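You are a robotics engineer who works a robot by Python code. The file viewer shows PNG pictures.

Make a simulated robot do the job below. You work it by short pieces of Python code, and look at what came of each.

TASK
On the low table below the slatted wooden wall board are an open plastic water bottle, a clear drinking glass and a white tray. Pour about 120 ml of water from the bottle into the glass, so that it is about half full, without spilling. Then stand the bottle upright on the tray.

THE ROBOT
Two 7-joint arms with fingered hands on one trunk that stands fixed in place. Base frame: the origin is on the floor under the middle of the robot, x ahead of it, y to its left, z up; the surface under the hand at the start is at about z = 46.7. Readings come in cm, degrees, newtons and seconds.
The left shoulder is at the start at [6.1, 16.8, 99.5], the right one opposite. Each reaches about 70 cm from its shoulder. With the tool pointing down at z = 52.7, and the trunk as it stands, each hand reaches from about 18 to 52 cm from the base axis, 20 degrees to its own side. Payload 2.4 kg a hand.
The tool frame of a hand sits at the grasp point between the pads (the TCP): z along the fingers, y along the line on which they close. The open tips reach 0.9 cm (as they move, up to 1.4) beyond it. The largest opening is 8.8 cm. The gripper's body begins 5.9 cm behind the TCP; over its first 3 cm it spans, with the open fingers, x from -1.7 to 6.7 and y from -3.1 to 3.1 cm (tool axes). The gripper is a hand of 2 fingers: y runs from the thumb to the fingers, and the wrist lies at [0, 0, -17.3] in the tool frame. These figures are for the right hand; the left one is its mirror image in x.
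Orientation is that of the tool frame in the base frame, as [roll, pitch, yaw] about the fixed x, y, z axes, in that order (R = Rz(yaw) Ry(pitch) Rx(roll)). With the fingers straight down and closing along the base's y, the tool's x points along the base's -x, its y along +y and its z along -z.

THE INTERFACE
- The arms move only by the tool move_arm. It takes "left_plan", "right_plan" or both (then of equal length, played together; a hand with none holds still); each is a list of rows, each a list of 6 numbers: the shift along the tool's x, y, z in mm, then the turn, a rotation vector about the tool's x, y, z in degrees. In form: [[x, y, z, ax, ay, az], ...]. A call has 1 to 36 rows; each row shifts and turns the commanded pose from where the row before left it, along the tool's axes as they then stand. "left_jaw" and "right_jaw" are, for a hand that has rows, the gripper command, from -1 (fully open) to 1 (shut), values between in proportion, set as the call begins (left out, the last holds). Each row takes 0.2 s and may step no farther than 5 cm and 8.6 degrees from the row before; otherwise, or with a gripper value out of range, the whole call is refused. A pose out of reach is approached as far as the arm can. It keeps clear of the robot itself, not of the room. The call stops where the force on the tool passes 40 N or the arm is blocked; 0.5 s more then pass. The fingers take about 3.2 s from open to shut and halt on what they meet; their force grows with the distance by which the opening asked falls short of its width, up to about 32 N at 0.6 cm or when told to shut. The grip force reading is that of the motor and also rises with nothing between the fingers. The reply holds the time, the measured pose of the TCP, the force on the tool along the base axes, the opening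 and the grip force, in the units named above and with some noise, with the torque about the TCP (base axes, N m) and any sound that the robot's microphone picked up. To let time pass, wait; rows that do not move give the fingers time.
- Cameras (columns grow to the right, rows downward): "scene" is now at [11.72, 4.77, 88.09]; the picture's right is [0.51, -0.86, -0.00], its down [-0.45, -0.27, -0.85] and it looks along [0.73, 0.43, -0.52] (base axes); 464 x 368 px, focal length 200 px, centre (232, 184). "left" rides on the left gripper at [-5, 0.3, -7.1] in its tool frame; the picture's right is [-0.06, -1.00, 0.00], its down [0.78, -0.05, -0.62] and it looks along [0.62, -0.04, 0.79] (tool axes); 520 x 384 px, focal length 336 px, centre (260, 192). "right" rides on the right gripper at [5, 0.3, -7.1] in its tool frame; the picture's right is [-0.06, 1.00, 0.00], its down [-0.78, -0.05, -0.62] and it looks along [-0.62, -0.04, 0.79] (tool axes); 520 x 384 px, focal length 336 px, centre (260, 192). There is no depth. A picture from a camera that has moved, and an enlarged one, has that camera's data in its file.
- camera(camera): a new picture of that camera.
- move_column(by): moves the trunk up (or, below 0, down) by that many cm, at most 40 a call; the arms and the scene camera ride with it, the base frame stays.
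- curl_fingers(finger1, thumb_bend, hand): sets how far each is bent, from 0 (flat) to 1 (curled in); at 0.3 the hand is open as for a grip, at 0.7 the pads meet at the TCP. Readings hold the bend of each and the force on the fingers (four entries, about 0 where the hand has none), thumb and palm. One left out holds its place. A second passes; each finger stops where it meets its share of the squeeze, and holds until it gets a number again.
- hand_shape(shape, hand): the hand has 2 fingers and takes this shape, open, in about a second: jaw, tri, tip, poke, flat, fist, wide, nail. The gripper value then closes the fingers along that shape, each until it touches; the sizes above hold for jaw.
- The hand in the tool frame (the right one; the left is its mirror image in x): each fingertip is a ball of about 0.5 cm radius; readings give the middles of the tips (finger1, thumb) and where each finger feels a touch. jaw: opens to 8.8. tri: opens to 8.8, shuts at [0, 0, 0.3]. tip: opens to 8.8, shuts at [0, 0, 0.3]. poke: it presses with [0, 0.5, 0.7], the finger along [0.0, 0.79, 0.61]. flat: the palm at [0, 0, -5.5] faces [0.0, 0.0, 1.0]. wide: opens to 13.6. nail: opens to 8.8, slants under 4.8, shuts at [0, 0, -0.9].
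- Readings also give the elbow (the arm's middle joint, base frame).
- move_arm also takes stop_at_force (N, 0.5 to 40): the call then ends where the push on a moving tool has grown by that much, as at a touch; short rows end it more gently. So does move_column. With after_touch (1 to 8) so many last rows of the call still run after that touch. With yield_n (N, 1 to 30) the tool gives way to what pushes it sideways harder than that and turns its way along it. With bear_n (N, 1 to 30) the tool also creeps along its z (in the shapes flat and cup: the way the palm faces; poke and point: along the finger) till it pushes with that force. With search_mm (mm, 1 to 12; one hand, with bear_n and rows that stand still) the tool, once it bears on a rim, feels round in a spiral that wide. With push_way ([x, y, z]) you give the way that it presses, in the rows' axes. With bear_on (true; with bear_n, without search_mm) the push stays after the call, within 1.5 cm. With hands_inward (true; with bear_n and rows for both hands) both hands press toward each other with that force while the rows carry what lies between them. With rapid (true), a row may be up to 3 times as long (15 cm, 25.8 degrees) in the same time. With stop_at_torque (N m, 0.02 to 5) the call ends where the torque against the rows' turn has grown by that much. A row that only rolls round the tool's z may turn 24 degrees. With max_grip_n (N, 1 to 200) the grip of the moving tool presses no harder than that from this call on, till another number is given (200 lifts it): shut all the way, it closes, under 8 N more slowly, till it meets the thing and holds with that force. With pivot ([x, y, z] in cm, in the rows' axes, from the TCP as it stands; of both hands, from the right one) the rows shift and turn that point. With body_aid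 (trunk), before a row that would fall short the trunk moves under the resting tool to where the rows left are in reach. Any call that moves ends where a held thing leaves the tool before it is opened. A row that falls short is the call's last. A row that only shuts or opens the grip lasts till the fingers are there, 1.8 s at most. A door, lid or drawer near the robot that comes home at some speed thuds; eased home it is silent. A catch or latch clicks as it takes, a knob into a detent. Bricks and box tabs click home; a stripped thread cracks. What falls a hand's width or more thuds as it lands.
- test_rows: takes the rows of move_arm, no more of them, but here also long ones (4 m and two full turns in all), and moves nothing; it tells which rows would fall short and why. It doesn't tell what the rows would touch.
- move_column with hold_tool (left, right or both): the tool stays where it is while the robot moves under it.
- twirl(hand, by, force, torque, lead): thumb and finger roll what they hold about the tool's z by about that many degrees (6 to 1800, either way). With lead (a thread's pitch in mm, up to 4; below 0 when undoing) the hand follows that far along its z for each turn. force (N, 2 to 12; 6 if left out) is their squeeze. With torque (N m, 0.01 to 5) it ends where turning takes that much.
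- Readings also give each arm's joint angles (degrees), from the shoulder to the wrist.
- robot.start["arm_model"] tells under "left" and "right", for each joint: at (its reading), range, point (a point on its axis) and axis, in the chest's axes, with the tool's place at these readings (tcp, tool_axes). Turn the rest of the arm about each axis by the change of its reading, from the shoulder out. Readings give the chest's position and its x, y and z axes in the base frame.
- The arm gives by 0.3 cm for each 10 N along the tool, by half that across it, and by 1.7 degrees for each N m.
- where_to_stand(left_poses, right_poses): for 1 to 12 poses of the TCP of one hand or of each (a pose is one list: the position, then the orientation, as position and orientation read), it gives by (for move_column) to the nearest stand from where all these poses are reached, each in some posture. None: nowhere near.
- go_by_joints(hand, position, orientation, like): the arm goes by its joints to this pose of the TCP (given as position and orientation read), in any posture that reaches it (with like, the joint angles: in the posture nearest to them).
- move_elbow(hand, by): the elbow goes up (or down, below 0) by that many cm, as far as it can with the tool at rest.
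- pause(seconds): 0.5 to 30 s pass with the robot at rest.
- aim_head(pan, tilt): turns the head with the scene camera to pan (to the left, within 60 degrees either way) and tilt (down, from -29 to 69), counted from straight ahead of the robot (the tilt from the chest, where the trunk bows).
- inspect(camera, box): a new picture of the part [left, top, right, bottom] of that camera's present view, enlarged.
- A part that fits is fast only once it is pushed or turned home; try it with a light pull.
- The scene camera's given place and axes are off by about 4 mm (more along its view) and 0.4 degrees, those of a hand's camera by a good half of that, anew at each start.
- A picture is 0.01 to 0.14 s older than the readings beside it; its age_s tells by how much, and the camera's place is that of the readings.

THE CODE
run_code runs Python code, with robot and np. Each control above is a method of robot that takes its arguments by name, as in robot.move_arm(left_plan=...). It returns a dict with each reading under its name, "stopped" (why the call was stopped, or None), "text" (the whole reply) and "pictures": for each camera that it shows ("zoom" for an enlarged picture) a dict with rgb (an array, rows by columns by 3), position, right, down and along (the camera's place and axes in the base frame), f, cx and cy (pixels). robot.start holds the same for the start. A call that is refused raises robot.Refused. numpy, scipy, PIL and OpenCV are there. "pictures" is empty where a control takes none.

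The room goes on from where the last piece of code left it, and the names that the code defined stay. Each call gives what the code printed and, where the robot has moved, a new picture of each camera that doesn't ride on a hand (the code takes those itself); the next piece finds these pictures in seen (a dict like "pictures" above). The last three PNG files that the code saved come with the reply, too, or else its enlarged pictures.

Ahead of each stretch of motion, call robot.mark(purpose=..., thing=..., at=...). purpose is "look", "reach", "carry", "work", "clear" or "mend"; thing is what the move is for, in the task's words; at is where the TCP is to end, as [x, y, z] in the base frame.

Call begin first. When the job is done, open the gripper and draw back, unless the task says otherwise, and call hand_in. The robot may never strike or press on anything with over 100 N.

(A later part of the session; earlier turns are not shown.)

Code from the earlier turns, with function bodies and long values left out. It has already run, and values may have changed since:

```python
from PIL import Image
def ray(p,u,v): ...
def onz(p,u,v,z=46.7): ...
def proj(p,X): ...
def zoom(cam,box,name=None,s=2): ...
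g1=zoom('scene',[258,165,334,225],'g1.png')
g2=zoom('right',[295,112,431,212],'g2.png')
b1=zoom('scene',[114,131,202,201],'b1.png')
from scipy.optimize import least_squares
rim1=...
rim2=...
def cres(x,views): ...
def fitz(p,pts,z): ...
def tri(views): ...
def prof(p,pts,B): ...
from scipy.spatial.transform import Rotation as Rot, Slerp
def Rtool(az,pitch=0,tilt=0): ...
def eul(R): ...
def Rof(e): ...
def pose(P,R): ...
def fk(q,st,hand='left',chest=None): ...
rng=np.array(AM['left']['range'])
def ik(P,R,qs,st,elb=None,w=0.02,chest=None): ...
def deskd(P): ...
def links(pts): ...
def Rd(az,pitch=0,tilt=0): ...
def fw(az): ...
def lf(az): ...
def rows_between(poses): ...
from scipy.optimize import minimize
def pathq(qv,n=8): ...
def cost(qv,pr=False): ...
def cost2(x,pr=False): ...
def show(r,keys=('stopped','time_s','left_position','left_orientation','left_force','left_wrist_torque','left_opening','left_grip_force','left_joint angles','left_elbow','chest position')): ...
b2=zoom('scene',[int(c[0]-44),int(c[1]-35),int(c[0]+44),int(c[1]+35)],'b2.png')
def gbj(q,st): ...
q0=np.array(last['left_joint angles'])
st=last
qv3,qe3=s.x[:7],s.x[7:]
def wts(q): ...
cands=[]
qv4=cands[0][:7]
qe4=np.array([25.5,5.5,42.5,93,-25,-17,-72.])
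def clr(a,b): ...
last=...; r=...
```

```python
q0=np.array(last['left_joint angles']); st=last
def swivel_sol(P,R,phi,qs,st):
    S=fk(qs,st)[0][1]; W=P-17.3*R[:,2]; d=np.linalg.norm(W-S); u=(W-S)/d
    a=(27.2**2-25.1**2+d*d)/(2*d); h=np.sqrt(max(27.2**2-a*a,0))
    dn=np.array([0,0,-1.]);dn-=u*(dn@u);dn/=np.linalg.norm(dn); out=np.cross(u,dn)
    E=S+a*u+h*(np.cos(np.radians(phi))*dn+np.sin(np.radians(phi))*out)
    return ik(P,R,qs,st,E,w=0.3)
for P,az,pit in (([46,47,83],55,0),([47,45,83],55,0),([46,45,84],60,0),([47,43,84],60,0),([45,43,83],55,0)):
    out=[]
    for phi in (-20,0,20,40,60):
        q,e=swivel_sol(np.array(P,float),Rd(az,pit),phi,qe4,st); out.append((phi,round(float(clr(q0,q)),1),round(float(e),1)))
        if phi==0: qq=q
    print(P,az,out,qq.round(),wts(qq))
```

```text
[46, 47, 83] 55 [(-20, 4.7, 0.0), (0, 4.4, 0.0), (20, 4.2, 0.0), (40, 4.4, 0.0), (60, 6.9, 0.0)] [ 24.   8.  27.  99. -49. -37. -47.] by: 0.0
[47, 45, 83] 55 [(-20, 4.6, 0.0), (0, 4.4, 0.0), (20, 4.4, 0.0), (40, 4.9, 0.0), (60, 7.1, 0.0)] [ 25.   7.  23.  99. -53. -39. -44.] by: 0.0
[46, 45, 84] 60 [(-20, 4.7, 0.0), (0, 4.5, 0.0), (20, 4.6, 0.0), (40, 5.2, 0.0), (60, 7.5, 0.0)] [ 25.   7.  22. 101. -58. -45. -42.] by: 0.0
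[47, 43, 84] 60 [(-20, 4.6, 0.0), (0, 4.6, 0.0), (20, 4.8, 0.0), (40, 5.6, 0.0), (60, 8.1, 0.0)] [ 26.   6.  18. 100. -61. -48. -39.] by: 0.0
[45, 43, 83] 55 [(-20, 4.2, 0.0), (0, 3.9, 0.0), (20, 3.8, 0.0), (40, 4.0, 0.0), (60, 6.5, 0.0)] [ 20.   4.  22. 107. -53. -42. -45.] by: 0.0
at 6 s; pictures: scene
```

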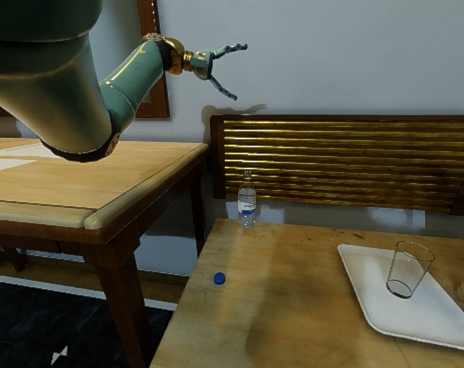

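```python
for W,az in (([36,40,97],20),([38,40,97],20),([36,36,97],30),([38,36,98],30),([38,33,100],40),([36,38,102],30),([40,36,95],30)):
    R=Rd(az,10,25); P=np.array(W)+17.3*R[:,2]
    print(W,az,P,R[:,0])
    for qs in ([40,30,40,90,-100,50,-30.],[40,20,40,90,20,-50,-110.]):
        out=[]
        for phi in (0,20,40,60,80):
            q,e=swivel_sol(P,R,phi,np.array(qs),st); out.append((phi,round(float(clr(q0,q)),1),round(float(clr(q,qe4)),1),round(float(e),1)))
            if phi==20: qq=q
        print('  ',out,qq.round(),wts(qq))
```

```text
[36, 40, 97] 20 [51.58 47.02 94.28] [ 0.31 -0.33  0.89]
   [(0, 6.8, 14.5, 0.1), (20, 7.4, 9.6, 0.0), (40, 9.1, 7.6, 0.0), (60, 11.3, 7.0, 0.0), (80, 11.3, 7.7, 0.6)] [  35.   36.   21.   99. -162.   54.   72.] by: 0.0
   [(0, 6.8, 14.5, 0.0), (20, 7.4, 9.6, 0.0), (40, 9.1, 7.6, 0.0), (60, 11.3, 7.0, 0.0), (80, 11.3, 8.2, 0.0)] [  35.   36.   21.   99.   18.  -54. -108.] by: 0.0
[38, 40, 97] 20 [53.58 47.02 94.28] [ 0.31 -0.33  0.89]
   [(0, 7.2, 14.7, 0.4), (20, 7.9, 10.9, 0.0), (40, 9.7, 8.9, 0.0), (60, 11.3, 8.5, 0.1), (80, 11.3, 9.9, 0.7)] [  39.   36.   17.   94. -164.   51.   73.] by: 0.0
   [(0, 7.1, 14.7, 0.0), (20, 7.9, 10.9, 0.0), (40, 9.7, 8.9, 0.0), (60, 11.3, 8.5, 0.0), (80, 11.3, 10.7, 0.0)] [  39.   36.   17.   94.   16.  -51. -107.] by: 0.0
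[36, 36, 97] 30 [50.12 45.62 94.28] [ 0.36 -0.27  0.89]
   [(0, 6.5, 11.7, 4.6), (20, 7.4, 8.0, 4.1), (40, 10.1, 7.2, 3.6), (60, 11.3, 7.4, 3.1), (80, 11.3, 10.1, 2.8)] [  30.   40.   21.  105. -164.   59.   82.] by: 0.0
   [(0, 6.4, 14.7, 0.0), (20, 6.9, 10.0, 0.0), (40, 8.5, 7.7, 0.0), (60, 11.3, 7.4, 0.0), (80, 11.3, 9.1, 0.0)] [ 34.  32.  18. 106.   0. -61. -95.] by: 0.0
[38, 36, 98] 30 [52.12 45.62 95.28] [ 0.36 -0.27  0.89]
   [(0, 7.5, 11.1, 4.8), (20, 9.2, 9.1, 4.1), (40, 11.3, 8.8, 3.4), (60, 11.3, 9.7, 2.8), (80, 11.3, 13.7, 2.3)] [  36.   46.   12.  100. -164.   59.   89.] by: 0.0
   [(0, 6.8, 14.7, 0.0), (20, 7.6, 11.6, 0.0), (40, 9.4, 9.3, 0.0), (60, 11.3, 9.1, 0.0), (80, 11.3, 11.7, 0.0)] [ 39.  33.  14. 101.  -1. -60. -95.] by: 0.0
[38, 33, 100] 40 [50.24 44.92 97.28] [ 0.4  -0.21  0.89]
   [(0, 7.3, 14.7, 6.1), (20, 11.3, 12.6, 3.7), (40, 11.3, 13.8, 3.0), (60, 11.3, 14.7, 2.3), (80, 11.3, 14.7, 1.4)] [  65.   73.  -41.  104. -164.   74.  132.] by: 0.0
   [(0, 6.8, 14.7, 0.0), (20, 7.7, 12.9, 0.0), (40, 9.7, 10.4, 0.0), (60, 11.3, 10.3, 0.0), (80, 11.3, 13.2, 0.0)] [ 42.  32.  10. 106. -13. -71. -88.] by: 0.0
[36, 38, 102] 30 [50.12 47.62 99.28] [ 0.36 -0.27  0.89]
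   [(0, 8.8, 10.8, 2.9), (20, 10.0, 9.5, 2.1), (40, 11.3, 8.8, 1.4), (60, 11.3, 8.7, 0.6), (80, 11.3, 11.6, 0.1)] [  38.   49.   13.  102. -164.   64.   89.] by: 0.0
   [(0, 7.5, 14.7, 0.0), (20, 8.5, 11.5, 0.0), (40, 10.7, 9.2, 0.0), (60, 11.3, 8.7, 0.0), (80, 11.3, 11.5, 0.0)] [ 42.  38.  17. 103.   6. -66. -98.] by: 0.0
[40, 36, 95] 30 [54.12 45.62 92.28] [ 0.36 -0.27  0.89]
   [(0, 6.6, 14.7, 5.5), (20, 8.0, 10.0, 5.2), (40, 11.1, 9.3, 4.6), (60, 11.3, 10.9, 4.0), (80, 11.3, 14.7, 3.5)] [  37.   39.   15.   93. -164.   51.   79.] by: 0.0
   [(0, 6.6, 14.7, 0.0), (20, 7.3, 12.1, 0.0), (40, 9.0, 9.8, 0.0), (60, 11.3, 9.8, 0.0), (80, 11.3, 12.2, 0.0)] [ 39.  31.  12.  95.  -4. -54. -92.] by: 0.0
at 6 s; pictures: scene
```

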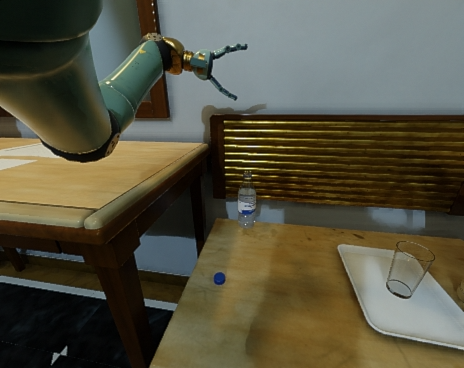

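```python
R=Rd(30,10,25); P=np.array([38,36.5,97.5])+17.3*R[:,2]
qv5,e=swivel_sol(P,R,50,np.array([40,20,40,90,20,-50,-110.]),st); print(qv5,e,clr(q0,qv5),clr(qv5,qe4))
print(np.array([fk(q0+(qv5-q0)*t,st)[0][7] for t in np.linspace(0,1,6)]+[fk(qv5+(qe4-qv5)*t,st)[0][7] for t in np.linspace(0,1,6)]))
robot.mark(purpose='reach',thing='water bottle',at=[float(x) for x in fk(qe4,st)[0][7]])
r=gbj(qv5,st)
if r:
    last=r; qn=np.array(r['left_joint angles']); pe,Re=fk(qe4,st)
    cs=[clr(qn,swivel_sol(pe[7],Rof(eul(Re)),phi,qe4,st)[0]) for phi in(-30,-10,10,25)]; print(cs,clr(qn,qe4))
    if r['stopped'] is None and clr(qn,qe4)>8 and min(cs[:3])>6:
        qe5=swivel_sol(pe[7],Rof(eul(Re)),-22,qe4,st)[0]; print(qe5)
        r=gbj(qe5,st)
        if r: last=r
```

```text
[ 35.63  55.21  -3.88 100.17   3.35 -58.27 -66.97] 0.002276646450748255 10.886040055675991 8.803278569185977
[[ 38.72  47.21  96.06]
 [ 43.34  45.73 102.88]
 [ 46.1   46.34 107.34]
 [ 48.62  48.03 107.41]
 [ 51.16  48.53 102.72]
 [ 52.12  46.12  94.78]
 [ 52.12  46.12  94.78]
 [ 52.59  46.39  95.09]
 [ 51.9   47.71  93.96]
 [ 50.21  49.46  91.09]
 [ 47.65  50.92  86.48]
 [ 44.28  51.41  80.45]]
{'stopped': None, 'time_s': 9.0, 'left_position': [52.23, 46.1, 94.7], 'left_orientation': [-110.6, -63.1, -37.4], 'left_force': [-0.1, 0.7, 0.8], 'left_wrist_torque': [0.0, -0.03, -0.02], 'left_opening': 8.79, 'left_grip_force': 0.1, 'left_joint angles': [38.9, 66.9, -16.7, 101.7, 5.7, -58.1, -52.9], 'left_elbow': [14.15, 41.06, 90.74], 'chest position': [4.51, 0.19, 99.83]}
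[np.float64(10.442709219709412), np.float64(9.121588327681735), np.float64(7.30921114161471), np.float64(5.257950875817276)] 8.958573988367393
[  32.74   -1.15   52.3    92.98    2.69  -14.83 -110.37]
{'stopped': None, 'time_s': 12.1, 'left_position': [44.24, 51.44, 80.39], 'left_orientation': [28.0, -87.7, -158.3], 'left_force': [-0.6, 0.3, 0.3], 'left_wrist_torque': [-0.02, 0.0, -0.03], 'left_opening': 8.79, 'left_grip_force': 0.0, 'left_joint angles': [32.4, -1.4, 52.5, 94.5, 3.6, -15.9, -111.1], 'left_elbow': [18.21, 18.48, 75.02], 'chest position': [4.54, 0.09, 99.8]}
at 12 s; pictures: scene
```

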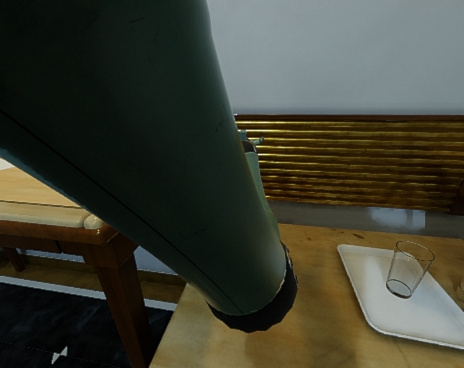

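```python
robot.mark(purpose='reach',thing='water bottle',at=[44.2,51.4,63.4])
r=robot.move_column(by=-17); print(r['text']); last=r; st=r
pl1=robot.camera(camera='left')['pictures']['left']; pr1=robot.camera(camera='right')['pictures']['right']
Image.fromarray(pl1['rgb']).resize((1040,768),Image.LANCZOS).save('l.png');Image.fromarray(pr1['rgb']).save('r.png')
```

```text
time_s: 15.3
left_position: [44.29, 51.36, 63.55]
left_orientation: [27.5, -87.8, -157.7]
left_force: [-0.2, -0.5, 0.0]
left_wrist_torque: [-0.01, -0.02, -0.02]
left_opening: 8.79
left_grip_force: 0.1
left_shape: jaw
left_bend: [0.3, 0.3]
left_finger forces: [0.1, 0.0, 0.1, 0.1, 0.0, 0.1]
left_fingertips: [[-0.02, 4.85, 0.33], [-0.01, -5.01, 0.3]]
left_joint angles: [24.6, 7.9, 41.2, 103.2, -21.5, -22.4, -67.1]
left_elbow: [14.4, 22.2, 56.05]
right_position: [41.25, -0.01, 69.73]
right_orientation: [-179.8, -0.2, 180.0]
right_force: [-0.9, -0.3, 0.4]
right_wrist_torque: [0.01, -0.02, 0.0]
right_opening: 8.79
right_grip_force: 0.2
right_shape: jaw
right_bend: [0.3, 0.3]
right_finger forces: [0.1, 0.0, 0.1, 0.1, 0.0, 0.0]
right_fingertips: [[-0.03, 4.88, 0.39], [-0.01, -5.02, 0.28]]
right_joint angles: [94.2, 17.1, -62.8, 106.6, 82.3, -115.6, -5.7]
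right_elbow: [36.23, -22.48, 76.88]
trunk travel left (down, up): [-5.6, 79.3]
chest position: [8.4, 0.13, 82.63]
chest axes: [[0.9457, -0.0003, -0.325], [0.0, 1.0, -0.0008], [0.325, 0.0008, 0.9457]]
head pan, tilt: [45.9, 22.0]
at 15 s; pictures: scene, l.png, r.png
```

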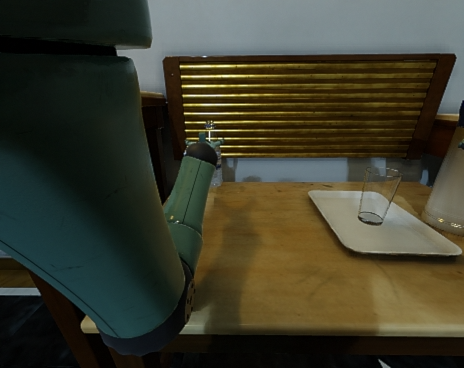

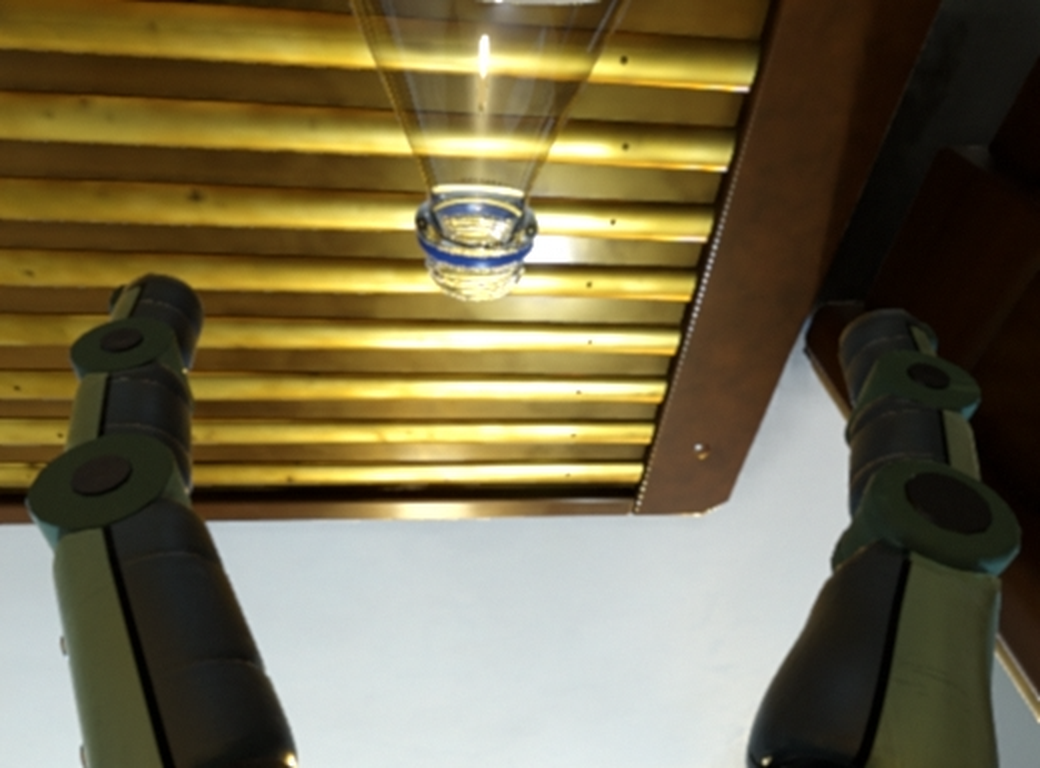

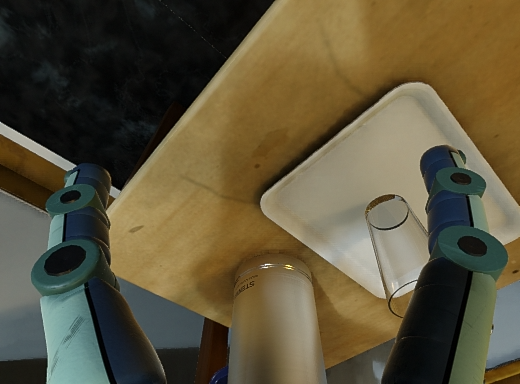

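```python
n1=zoom('left',[170,70,310,173],'n1.png')
p2=seen['scene']; print({k:v for k,v in p2.items() if k!='rgb'}); print({k:v for k,v in n1.items() if k!='rgb'})
n2=zoom('scene',[172,110,248,170],'n2.png')
g3=zoom('scene',[335,160,423,230],'g3.png')
```

```text
{'position': array([11.34,  6.8 , 72.92]), 'right': array([ 0.72, -0.7 , -0.  ]), 'down': array([-0.26, -0.27, -0.93]), 'along': array([ 0.64,  0.67, -0.38]), 'f': 200.2, 'cx': 232.0, 'cy': 184.0, 'age_s': 0.091}
{'position': array([40.21, 45.73, 58.34]), 'right': array([-0.76,  0.65, -0.08]), 'down': array([-0.46, -0.45,  0.76]), 'along': array([0.46, 0.62, 0.64]), 'f': 1248.4, 'cx': 334.3, 'cy': 453.9, 'age_s': 0.109}
at 15 s; pictures: n1.png, n2.png, g3.png
```

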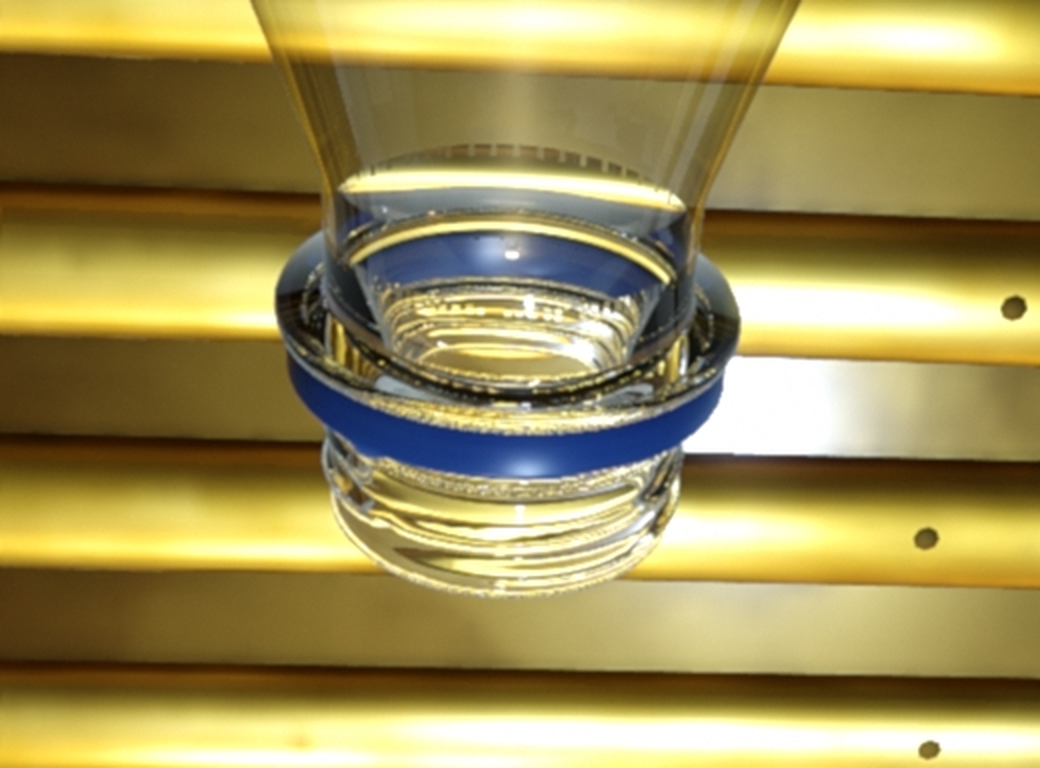

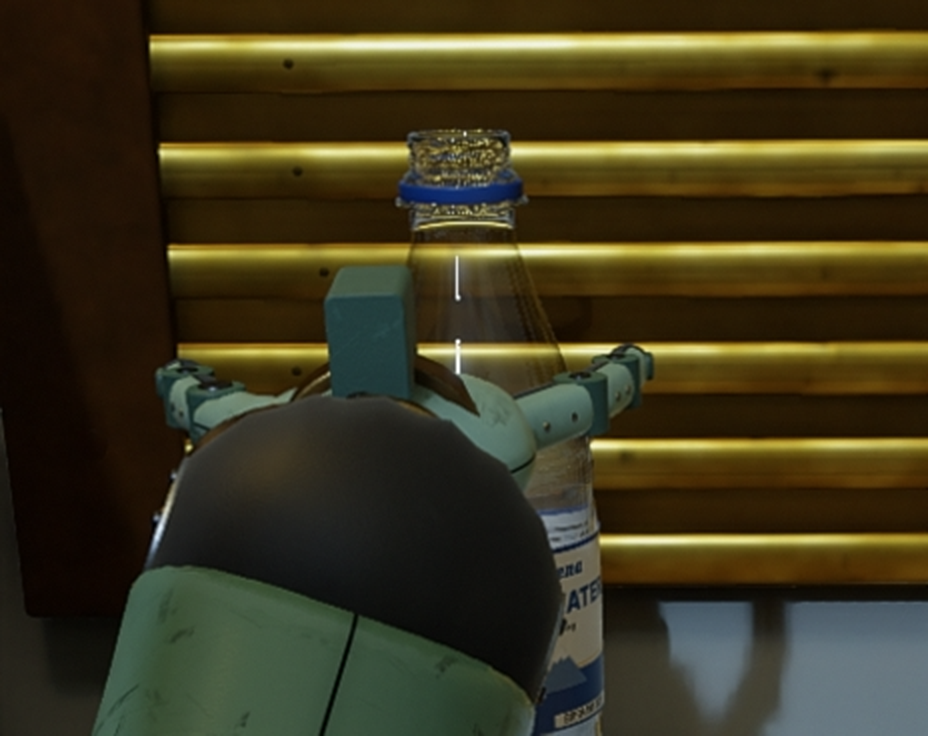

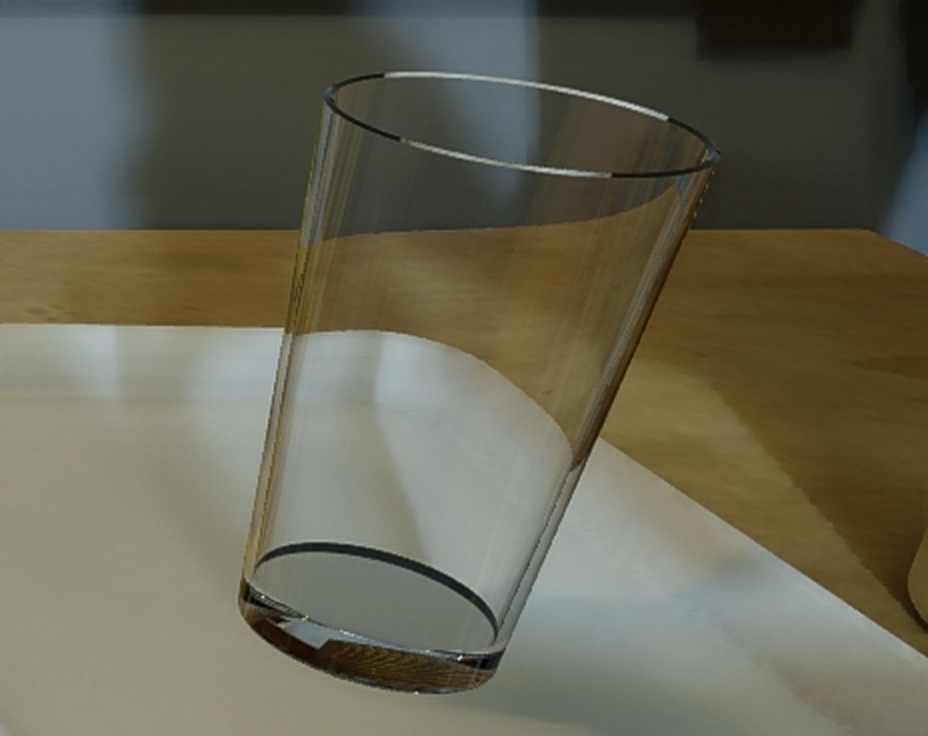

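```python
X,res=tri([(n1,(508/2,305/2)),(n2,(461/2,201/2)),(b2,(480/2,127/2)),(b1,(386/2,125/2))]); print('flange',X,res)
fl=np.array([(276,300),(290,258),(320,233),(288,345),(330,380),(700,390),(730,358),(740,320),(728,280),(703,252)])/2
for z in (X[2]-.2,X[2],X[2]+.2): print(z,fitz(n1,fl,z))
print('top',tri([(n2,(459/2,133/2)),(b2,(481/2,82/2)),(b1,(376/2,75/2))]))
tp=np.array([(335,515),(365,555),(430,588),(505,599),(580,591),(640,562),(672,520)])/2
for z in (67.3,67.5,67.7): print(z,fitz(n1,tp,z))
rim3=np.array([(327,96),(345,80),(385,74),(450,75),(540,86),(620,103),(668,119),(700,137),(715,156),(680,172),(612,175),(540,170),(460,156),(400,140),(350,119)])/2
s=least_squares(cres,[64,14,58,3],args=([(g1,rim1),(g2,rim2),(g3,rim3)],)); print('rim',s.x,np.std(s.fun))
for z in (58.5,58.6,58.7): print(z,fitz(g3,rim3,z))
bot3=np.array([(241,615),(270,647),(330,676),(420,693),(470,689),(494,677)])/2
for z in (46.5,46.7,46.9): print(z,fitz(g3,bot3,z))
in3=np.array([(250,585),(300,616),(380,642),(460,653),(500,650)])/2
for z in (47.3,47.5,47.7): print(z,fitz(g3,in3,z))
```

```text
flange [50.65 57.42 66.22] [np.float64(0.08808508897212652), np.float64(0.18489637078812765), np.float64(0.14615123608093708), np.float64(0.15217771088564186)]
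66.02230544798144 (array([50.43, 57.07,  1.58]), np.float64(0.030316568518255146))
66.22230544798144 (array([50.69, 57.36,  1.62]), np.float64(0.031105825564165118))
66.42230544798144 (array([50.96, 57.66,  1.66]), np.float64(0.031895082610074704))
top (array([50.7 , 57.51, 67.77]), [np.float64(0.20357721864532644), np.float64(0.11924474688976205), np.float64(0.13015764247017675)])
67.3 (array([50.12, 56.74,  1.15]), np.float64(0.013253983109572683))
67.5 (array([50.35, 56.98,  1.17]), np.float64(0.01354983094683956))
67.7 (array([50.57, 57.23,  1.2 ]), np.float64(0.013845678784106722))
rim [62.88 13.36 59.14  3.22] 0.2036414533433413
58.5 (array([65.37, 13.75,  3.39]), np.float64(0.026182041309210525))
58.6 (array([65.  , 13.71,  3.37]), np.float64(0.0260004737550562))
58.7 (array([64.62, 13.66,  3.34]), np.float64(0.025818906200900653))
46.5 (array([63.98, 13.54,  2.49]), np.float64(0.041882033625995074))
46.7 (array([63.59, 13.49,  2.47]), np.float64(0.04156498568029994))
46.9 (array([63.19, 13.44,  2.45]), np.float64(0.04124793773460756))
47.3 (array([65.15, 13.72,  3.03]), np.float64(0.01824451750460987))
47.5 (array([64.73, 13.67,  3.  ]), np.float64(0.018102093480377078))
47.7 (array([64.31, 13.61,  2.98]), np.float64(0.017959669456136564))
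at 15 s; pictures: none, as the robot has not moved
```

```python
B=np.array([50.68,57.38])
def cur(r,h='left'): return np.array(r[h+'_position'],float),Rof(r[h+'_orientation'])
Pc,Rc=cur(last)
for nme,(u,v),x in (('tPIP',(948,502),-.65),('tDIP',(930,376),-.6),('ttip',(888,345),0),('fPIP',(103,475),-.65),('fDIP',(121,340),-.6),('ftip',(160,312),0),('t_prox_in',(750,740),0),('t_prox_in2',(830,575),0),('f_prox_in',(293,750),0),('f_prox_in2',(205,530),0),('f_mid_in',(191,420),0),('f_dist_in',(200,320),0),('t_mid_in',(848,460),0),('t_dist_in',(840,360),0)):
    o,d=ray(pl1,u/2,v/2); o=Rc.T@(o-Pc); d=Rc.T@d; print(nme,o+d*(x-o[0])/d[0])
L2=np.array([(441,85),(440,150),(420,200),(400,245),(385,290),(381,330),(381,352),(378,375),(379,490),(381,530),(380,590),(383,635)])/2
R2=np.array([(522,90),(520,155),(540,205),(558,255),(568,300),(568,335),(567,355),(569,380),(564,490),(559,540),(557,590),(552,635)])/2
print(np.c_[prof(b2,L2,B),prof(b2,R2,B)])
# label edges on the near face
for v in (346,372,402,531):
    o,d=ray(b2,473/2,v/2); t=(np.linalg.norm(B-o[:2])-3.17)/np.linalg.norm(d[:2]); print(v,(o+t*d)[2]-46.7)
```

```text
tPIP [-0.65 -3.7  -3.01]
tDIP [-0.6  -4.54 -1.01]
ttip [ 0.   -4.96  0.5 ]
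fPIP [-0.65  3.69 -3.12]
fDIP [-0.6   4.48 -1.1 ]
ftip [0.   4.84 0.38]
t_prox_in [ 0.   -1.57 -4.85]
t_prox_in2 [ 0.   -2.71 -3.36]
f_prox_in [ 0.    1.7  -5.01]
f_prox_in2 [ 0.    2.98 -3.13]
f_mid_in [ 0.    3.66 -1.67]
f_dist_in [0.   4.27 0.25]
t_mid_in [ 0.   -3.48 -1.83]
t_dist_in [ 0.   -4.12  0.08]
[[21.05  1.45 20.95  1.16]
 [18.81  1.44 18.71  1.17]
 [17.05  2.06 16.99  1.88]
 [15.43  2.7  15.24  2.54]
 [13.79  3.18 13.63  2.94]
 [12.31  3.3  12.35  3.  ]
 [11.48  3.29 11.6   3.  ]
 [10.61  3.39 10.67  3.1 ]
 [ 6.13  3.31  6.41  3.11]
 [ 4.52  3.23  4.4   3.03]
 [ 2.05  3.24  2.36  3.04]
 [ 0.16  3.11  0.48  2.94]]
346 13.276340107251187
372 12.343113891619026
402 11.254288177392091
531 6.419967415495066
at 15 s; pictures: none, as the robot has not moved
```

```python
def ease(n): t=np.linspace(0,1,n+1); return t*t*(3-2*t)
def bez(pts,t):
    pts=[np.array(p,float) for p in pts]
    while len(pts)>1: pts=[a+(b-a)*t for a,b in zip(pts[:-1],pts[1:])]
    return pts[0]
def curve(pts,Ra,Rb,n):
    sl=Slerp([0,1],Rot.from_matrix([Ra,Rb])); return [(bez(pts,t),sl(t).as_matrix()) for t in ease(n)]
AZ=50
Pg=np.r_[B,56.5]+0.3*fw(AZ); Rg=Rd(AZ)
PS=curve([Pc,np.r_[B,58]-6.5*fw(AZ),np.r_[B,56.5]-4*fw(AZ),Pg],Rc,Rg,12)
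rows=rows_between(PS); t=robot.test_rows(left_plan=rows)['text']; print(t)
if 'every row' in t:
    robot.mark(purpose='reach',thing='water bottle',at=Pg.tolist())
    r=robot.move_arm(left_plan=rows); show(r); last=r; cmd=PS[-1]; print(r['left_finger forces'])
    pl2=robot.camera(camera='left')['pictures']['left']; Image.fromarray(pl2['rgb']).resize((1040,768),Image.LANCZOS).save('l.png')
    n3=zoom('scene',[150,110,270,205],'n3.png')
```

```text
every row is in reach
left fingertips at the last pose, as now bent (base frame): [[54.9, 54.7, 56.4], [47.3, 61.1, 56.4]]
{'stopped': None, 'time_s': 18.1, 'left_position': [50.97, 57.57, 56.46], 'left_orientation': [44.3, -89.4, -174.6], 'left_force': [-0.2, 0.8, 0.6], 'left_wrist_torque': [0.0, 0.0, -0.01], 'left_opening': 8.79, 'left_grip_force': 0.0, 'left_joint angles': [46.0, 14.3, 50.8, 59.8, -32.8, 2.8, -69.0], 'left_elbow': [23.26, 25.29, 59.95], 'chest position': [8.44, 0.14, 82.62]}
[0.1, 0.0, 0.0, 0.1, 0.1, 0.0]
at 18 s; pictures: scene, l.png, n3.png
```

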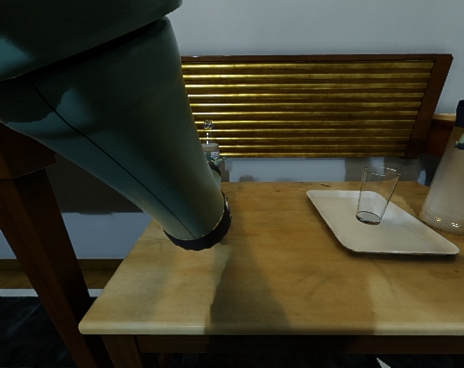

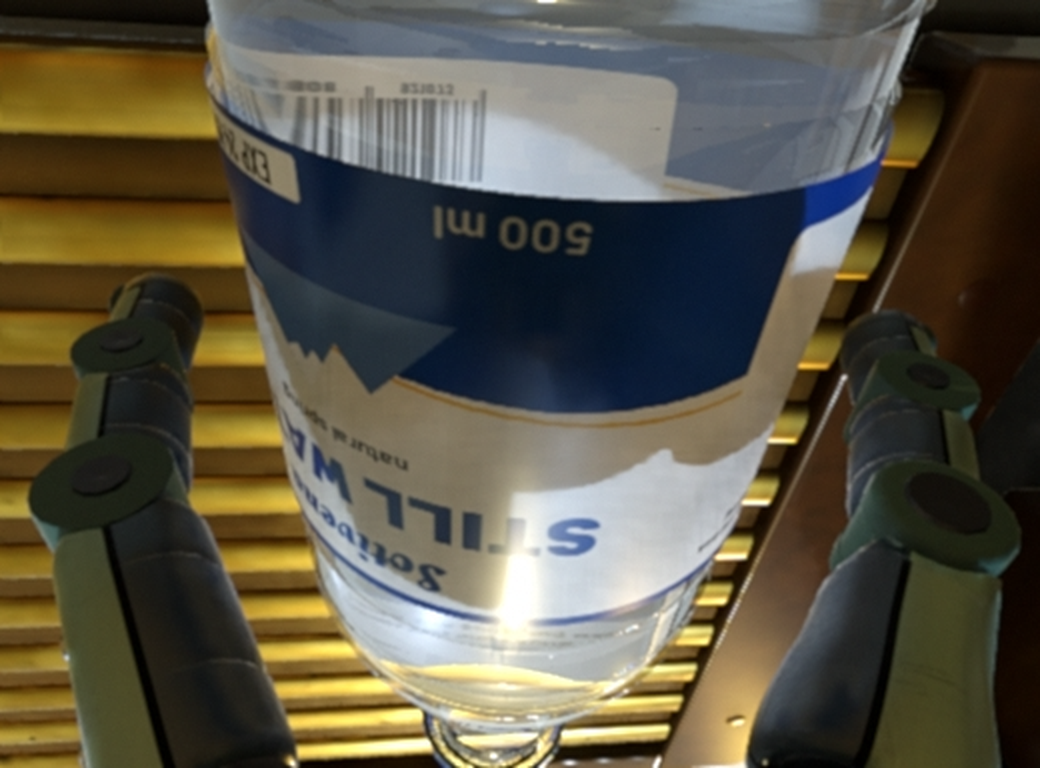

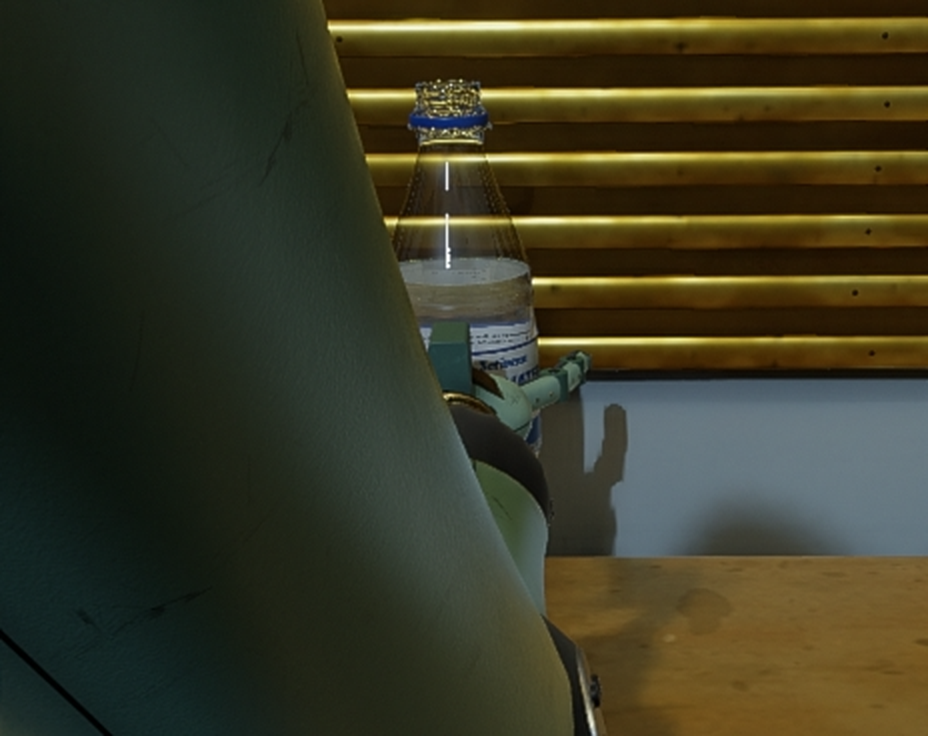

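```python
def axis_in_tool(p,r,pts,Rb=3.22):
    Pc,Rc=cur(r); rays=[]
    for u,v in pts:
        o,d=ray(p,u/2,v/2); rays.append((Rc.T@(o-Pc),Rc.T@d))
    def f(x,w):
        a=np.array([1,x[2],x[3]]); c=np.array([0,x[0],x[1]])
        return [abs((o-c)@np.cross(d,a))/np.linalg.norm(np.cross(d,a))-Rb for o,d in rays]+[w*x[2],w*x[3]]
    return least_squares(f,[0,0,0,0],args=(100,)).x, least_squares(f,[0,0,0,0],args=(0,)).x
a=axis_in_tool(pl2,last,[(222,160),(248,280),(282,440),(305,520),(882,160),(825,300),(765,450),(718,560)]); print(a)
if abs(a[0][0])<0.3 and -0.8<a[0][1]<0.05:
    robot.mark(purpose='reach',thing='water bottle',at=Pg.tolist())
    r=robot.move_arm(left_plan=[[0]*6],left_jaw=1,max_grip_n=15); print(r['text']); last=r
    pl3=robot.camera(camera='left')['pictures']['left']; Image.fromarray(pl3['rgb']).resize((1040,768),Image.LANCZOS).save('l.png')
    n4=zoom('scene',[150,110,270,205],'n3.png')
```

```text
(array([-0.2 ,  0.24, -0.  ,  0.  ]), array([-0.2 ,  0.25, -0.  ,  0.02]))
at 18 s; pictures: none, as the robot has not moved
```

```python
n5=zoom('left',[190,301,302,384],'n5.png')
from PIL import ImageDraw
def circ(c,r_,n=60): a=np.linspace(0,2*np.pi,n); return np.c_[c[0]+r_*np.cos(a),c[1]+r_*np.sin(a),np.full(n,c[2])]
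print(proj(n5,[*B,66.22])*2, proj(n5,circ([*B,66.22],1.62)).min(0)*2,proj(n5,circ([*B,66.22],1.62)).max(0)*2)
lb=np.array([(212,95),(260,132),(330,160),(420,181),(520,195),(620,201),(720,198),(800,188),(860,168)])/2
for z in (52.9,53.0,53.1,53.2): print(z,fitz(pl2,lb,z))
lt=np.array([(308,530),(350,575),(420,608),(480,621),(560,622),(630,607),(680,585),(712,562)])/2
for z in (57.8,58,58.2): print(z,fitz(pl2,lt,z))
```

```text
[505.46 588.01] [156.25 262.14] [849.04 975.26]
52.9 (array([50.84, 57.64,  3.11]), np.float64(0.008855333743061916))
53.0 (array([51.1 , 57.98,  3.29]), np.float64(0.009388787583003657))
53.1 (array([51.35, 58.32,  3.48]), np.float64(0.009922241422946981))
53.2 (array([51.61, 58.65,  3.67]), np.float64(0.010455695262892247))
57.8 (array([51.11, 57.97,  3.39]), np.float64(0.018130967585768237))
58 (array([51.25, 58.15,  3.5 ]), np.float64(0.018683740987773395))
58.2 (array([51.38, 58.34,  3.6 ]), np.float64(0.019236514389778893))
at 18 s; pictures: n5.png
```

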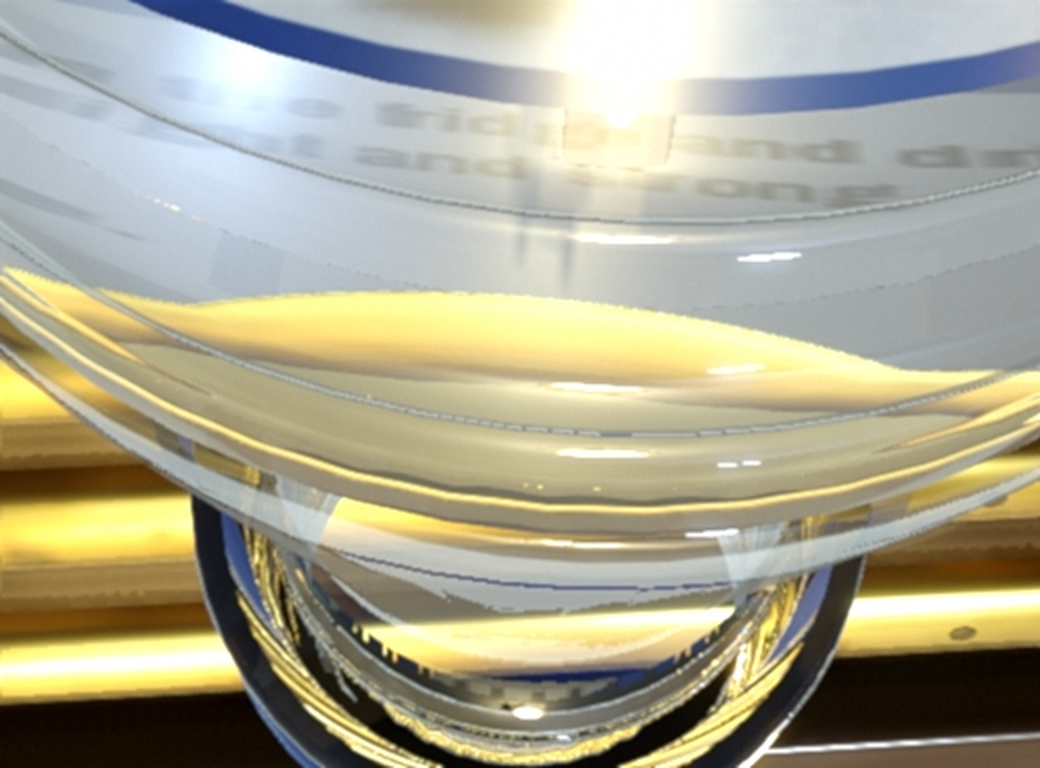

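```python
B=np.array([51.0,57.85])
Pn=cmd[0]+cmd[1]@np.array([0,-0.14,0.6])
robot.mark(purpose='reach',thing='water bottle',at=Pn.tolist())
r=robot.move_arm(left_plan=[[0,-1.4,6,0,0,0]]+[[0]*6]*6,left_jaw=1,max_grip_n=15); print(r['text']); last=r; cmd=(Pn,cmd[1])
pl3=robot.camera(camera='left')['pictures']['left']; Image.fromarray(pl3['rgb']).resize((1040,768),Image.LANCZOS).save('l.png')
n4=zoom('scene',[150,110,270,205],'n3.png')
```

```text
time_s: 20.0
left_position: [51.28, 58.29, 56.43]
left_orientation: [46.0, -89.5, -176.3]
left_force: [1.3, 0.4, 0.9]
left_mean force: [0.43, -0.26, 0.49]
left_wrist_torque: [0.01, 0.0, -0.01]
left_opening: 5.78
left_grip_force: 15.0
left_shape: jaw
left_bend: [0.47, 0.42]
left_finger forces: [11.0, 0.1, 0.0, 0.0, 10.5, 0.0]
left_fingertips: [[-0.02, 3.14, 0.35], [0.02, -3.19, 0.47]]
left_touch: [[0.01, 2.96, 0.16], [0.01, -2.89, 0.31]]
left_joint angles: [47.4, 15.6, 51.3, 57.1, -33.2, 3.9, -69.4]
left_elbow: [23.25, 26.09, 60.69]
right_position: [41.25, -0.0, 69.7]
right_orientation: [-179.8, -0.3, 180.0]
right_force: [0.0, -0.2, -0.3]
right_mean force: [-0.03, -0.06, 0.06]
right_wrist_torque: [-0.03, -0.01, 0.04]
right_opening: 8.79
right_grip_force: 0.1
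right_shape: jaw
right_bend: [0.3, 0.3]
right_finger forces: [0.0, 0.1, 0.0, 0.1, 0.0, 0.0]
right_fingertips: [[-0.03, 4.88, 0.39], [-0.01, -5.02, 0.28]]
right_joint angles: [94.2, 17.2, -62.8, 106.7, 82.2, -115.6, -5.6]
right_elbow: [36.23, -22.48, 76.88]
left joints allow a turn about the tool's z of: [130.0, -330.0]
trunk travel left (down, up): [-5.6, 79.3]
chest position: [8.45, 0.14, 82.62]
chest axes: [[0.9456, -0.0004, -0.3254], [0.0001, 1.0, -0.001], [0.3254, 0.0009, 0.9456]]
head pan, tilt: [45.8, 22.0]
at 20 s; pictures: scene, l.png, n3.png
```

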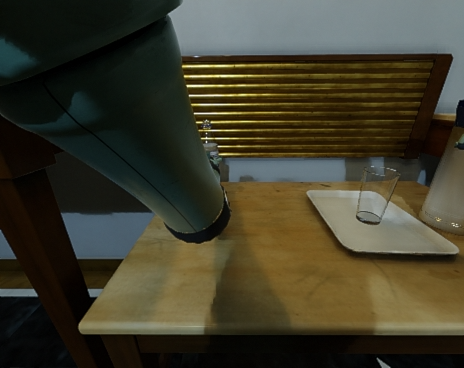

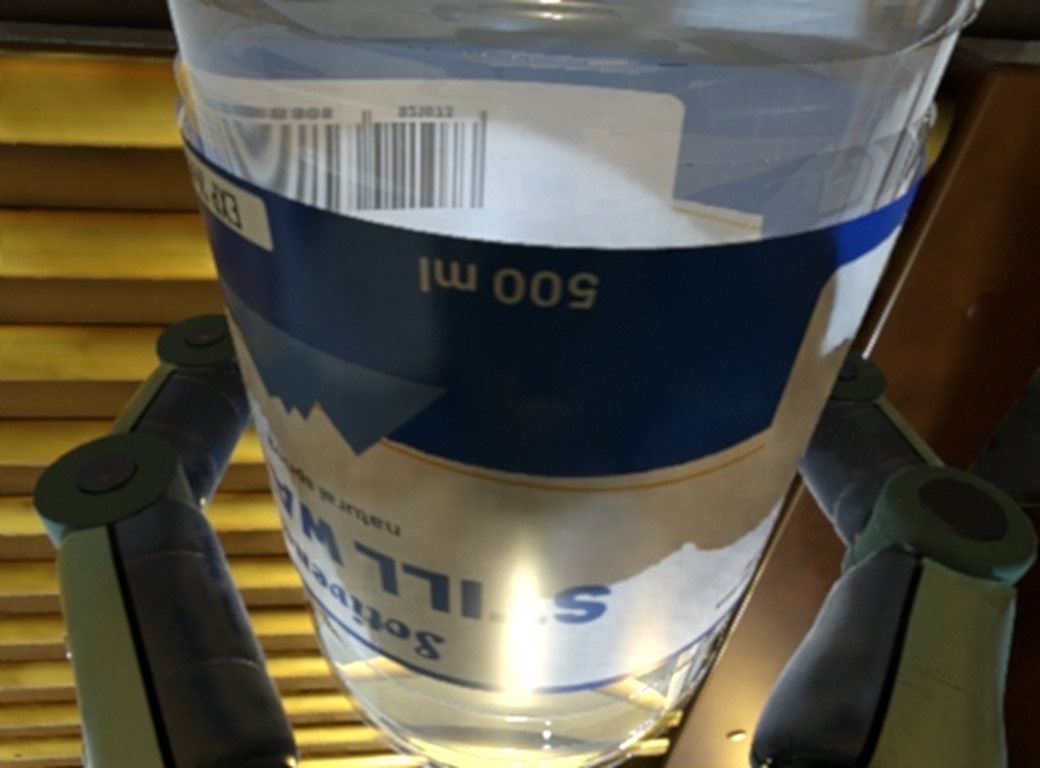

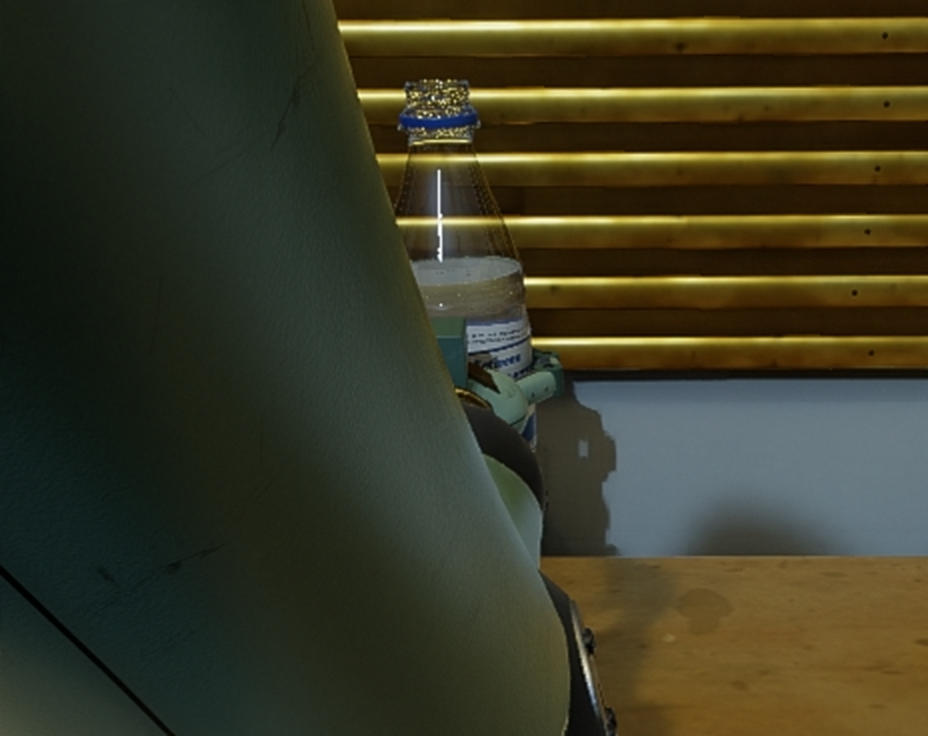

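```python
fl5=np.array([(192,500),(197,570),(215,635),(245,695),(866,560),(845,630),(810,700),(765,760)])/2
s=least_squares(cres,[51,57.8,66.3,1.6],args=([(n1,fl),(n5,fl5)],)); print(s.x,np.std(s.fun))
print(Rd(50).T@(s.x[:3]-np.array([50.97,57.57,56.46])))
for Rb in (3.1,3.22): print(axis_in_tool(pl3,last,[(197,200),(228,320),(268,470),(295,560),(915,195),(852,335),(790,485),(745,585)],Rb))
print(np.c_[prof(b2,L2,B),prof(b2,R2,B)])
```

```text
[51.07 57.88 66.54  1.67] 0.07549110768559708
[10.08 -0.13  0.3 ]
(array([-0.01, -0.79, -0.  ,  0.  ]), array([-0.02, -0.79, -0.02,  0.01]))
(array([-0.03, -0.54, -0.  ,  0.  ]), array([-0.03, -0.54, -0.02,  0.01]))
[[20.86  1.41 20.75  1.22]
 [18.6   1.39 18.5   1.24]
 [16.82  2.02 16.76  1.96]
 [15.19  2.67 15.    2.62]
 [13.53  3.15 13.38  3.02]
 [12.04  3.27 12.08  3.08]
 [11.2   3.27 11.33  3.08]
 [10.33  3.36 10.39  3.19]
 [ 5.8   3.28  6.09  3.2 ]
 [ 4.18  3.2   4.07  3.11]
 [ 1.69  3.21  2.01  3.12]
 [-0.21  3.08  0.11  3.02]]
at 20 s; pictures: none, as the robot has not moved
```

```python
Pn=cmd[0]+cmd[1]@np.array([0,0,1.05])
robot.mark(purpose='reach',thing='water bottle',at=Pn.tolist())
r=robot.move_arm(left_plan=[[0]*6]*3+[[0,0,3.5,0,0,0]]*3,left_jaw=-0.8); show(r); print(r['left_finger forces']); cmd=(Pn,cmd[1])
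r=robot.move_arm(left_plan=[[0]*6],left_jaw=1,max_grip_n=15); last=r
print('\n'.join(l for l in r['text'].split('\n') if not l.startswith('right')))
pl4=robot.camera(camera='left')['pictures']['left']; Image.fromarray(pl4['rgb']).resize((1040,768),Image.LANCZOS).save('l.png')
n4=zoom('scene',[150,110,270,205],'n3.png')
```

```text
{'stopped': None, 'time_s': 22.3, 'left_position': [51.87, 59.01, 56.41], 'left_orientation': [41.4, -89.3, -171.6], 'left_force': [0.6, 0.6, 0.2], 'left_wrist_torque': [0.0, 0.03, 0.04], 'left_opening': 7.94, 'left_grip_force': 0.0, 'left_joint angles': [50.4, 17.2, 52.8, 52.0, -34.1, 6.4, -70.9], 'left_elbow': [24.63, 27.06, 61.55], 'chest position': [8.45, 0.15, 82.62]}
[0.0, 0.0, 0.1, 0.1, 0.1, 0.0]
time_s: 24.4
left_position: [52.06, 59.08, 56.35]
left_orientation: [40.3, -89.5, -170.5]
left_force: [0.7, 0.2, 1.7]
left_mean force: [0.47, 0.19, 0.25]
left_wrist_torque: [0.04, 0.02, -0.04]
left_opening: 4.51
left_grip_force: 14.7
left_shape: jaw
left_bend: [0.52, 0.48]
left_finger forces: [14.8, 0.1, 0.0, 0.0, 15.6, 0.0]
left_fingertips: [[-0.02, 2.5, 0.33], [-0.03, -2.93, 0.33]]
left_touch: [[0.01, 2.51, -0.01], [0.04, -2.87, -1.09]]
left_joint angles: [50.7, 17.4, 53.1, 51.3, -34.2, 6.7, -71.2]
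left_elbow: [24.8, 27.07, 61.92]
left joints allow a turn about the tool's z of: [130.0, -330.0]
trunk travel left (down, up): [-5.6, 79.3]
chest position: [8.44, 0.15, 82.62]
chest axes: [[0.9456, -0.0003, -0.3254], [-0.0001, 1.0, -0.0011], [0.3254, 0.0011, 0.9456]]
head pan, tilt: [45.8, 22.0]
at 24 s; pictures: scene, l.png, n3.png
```

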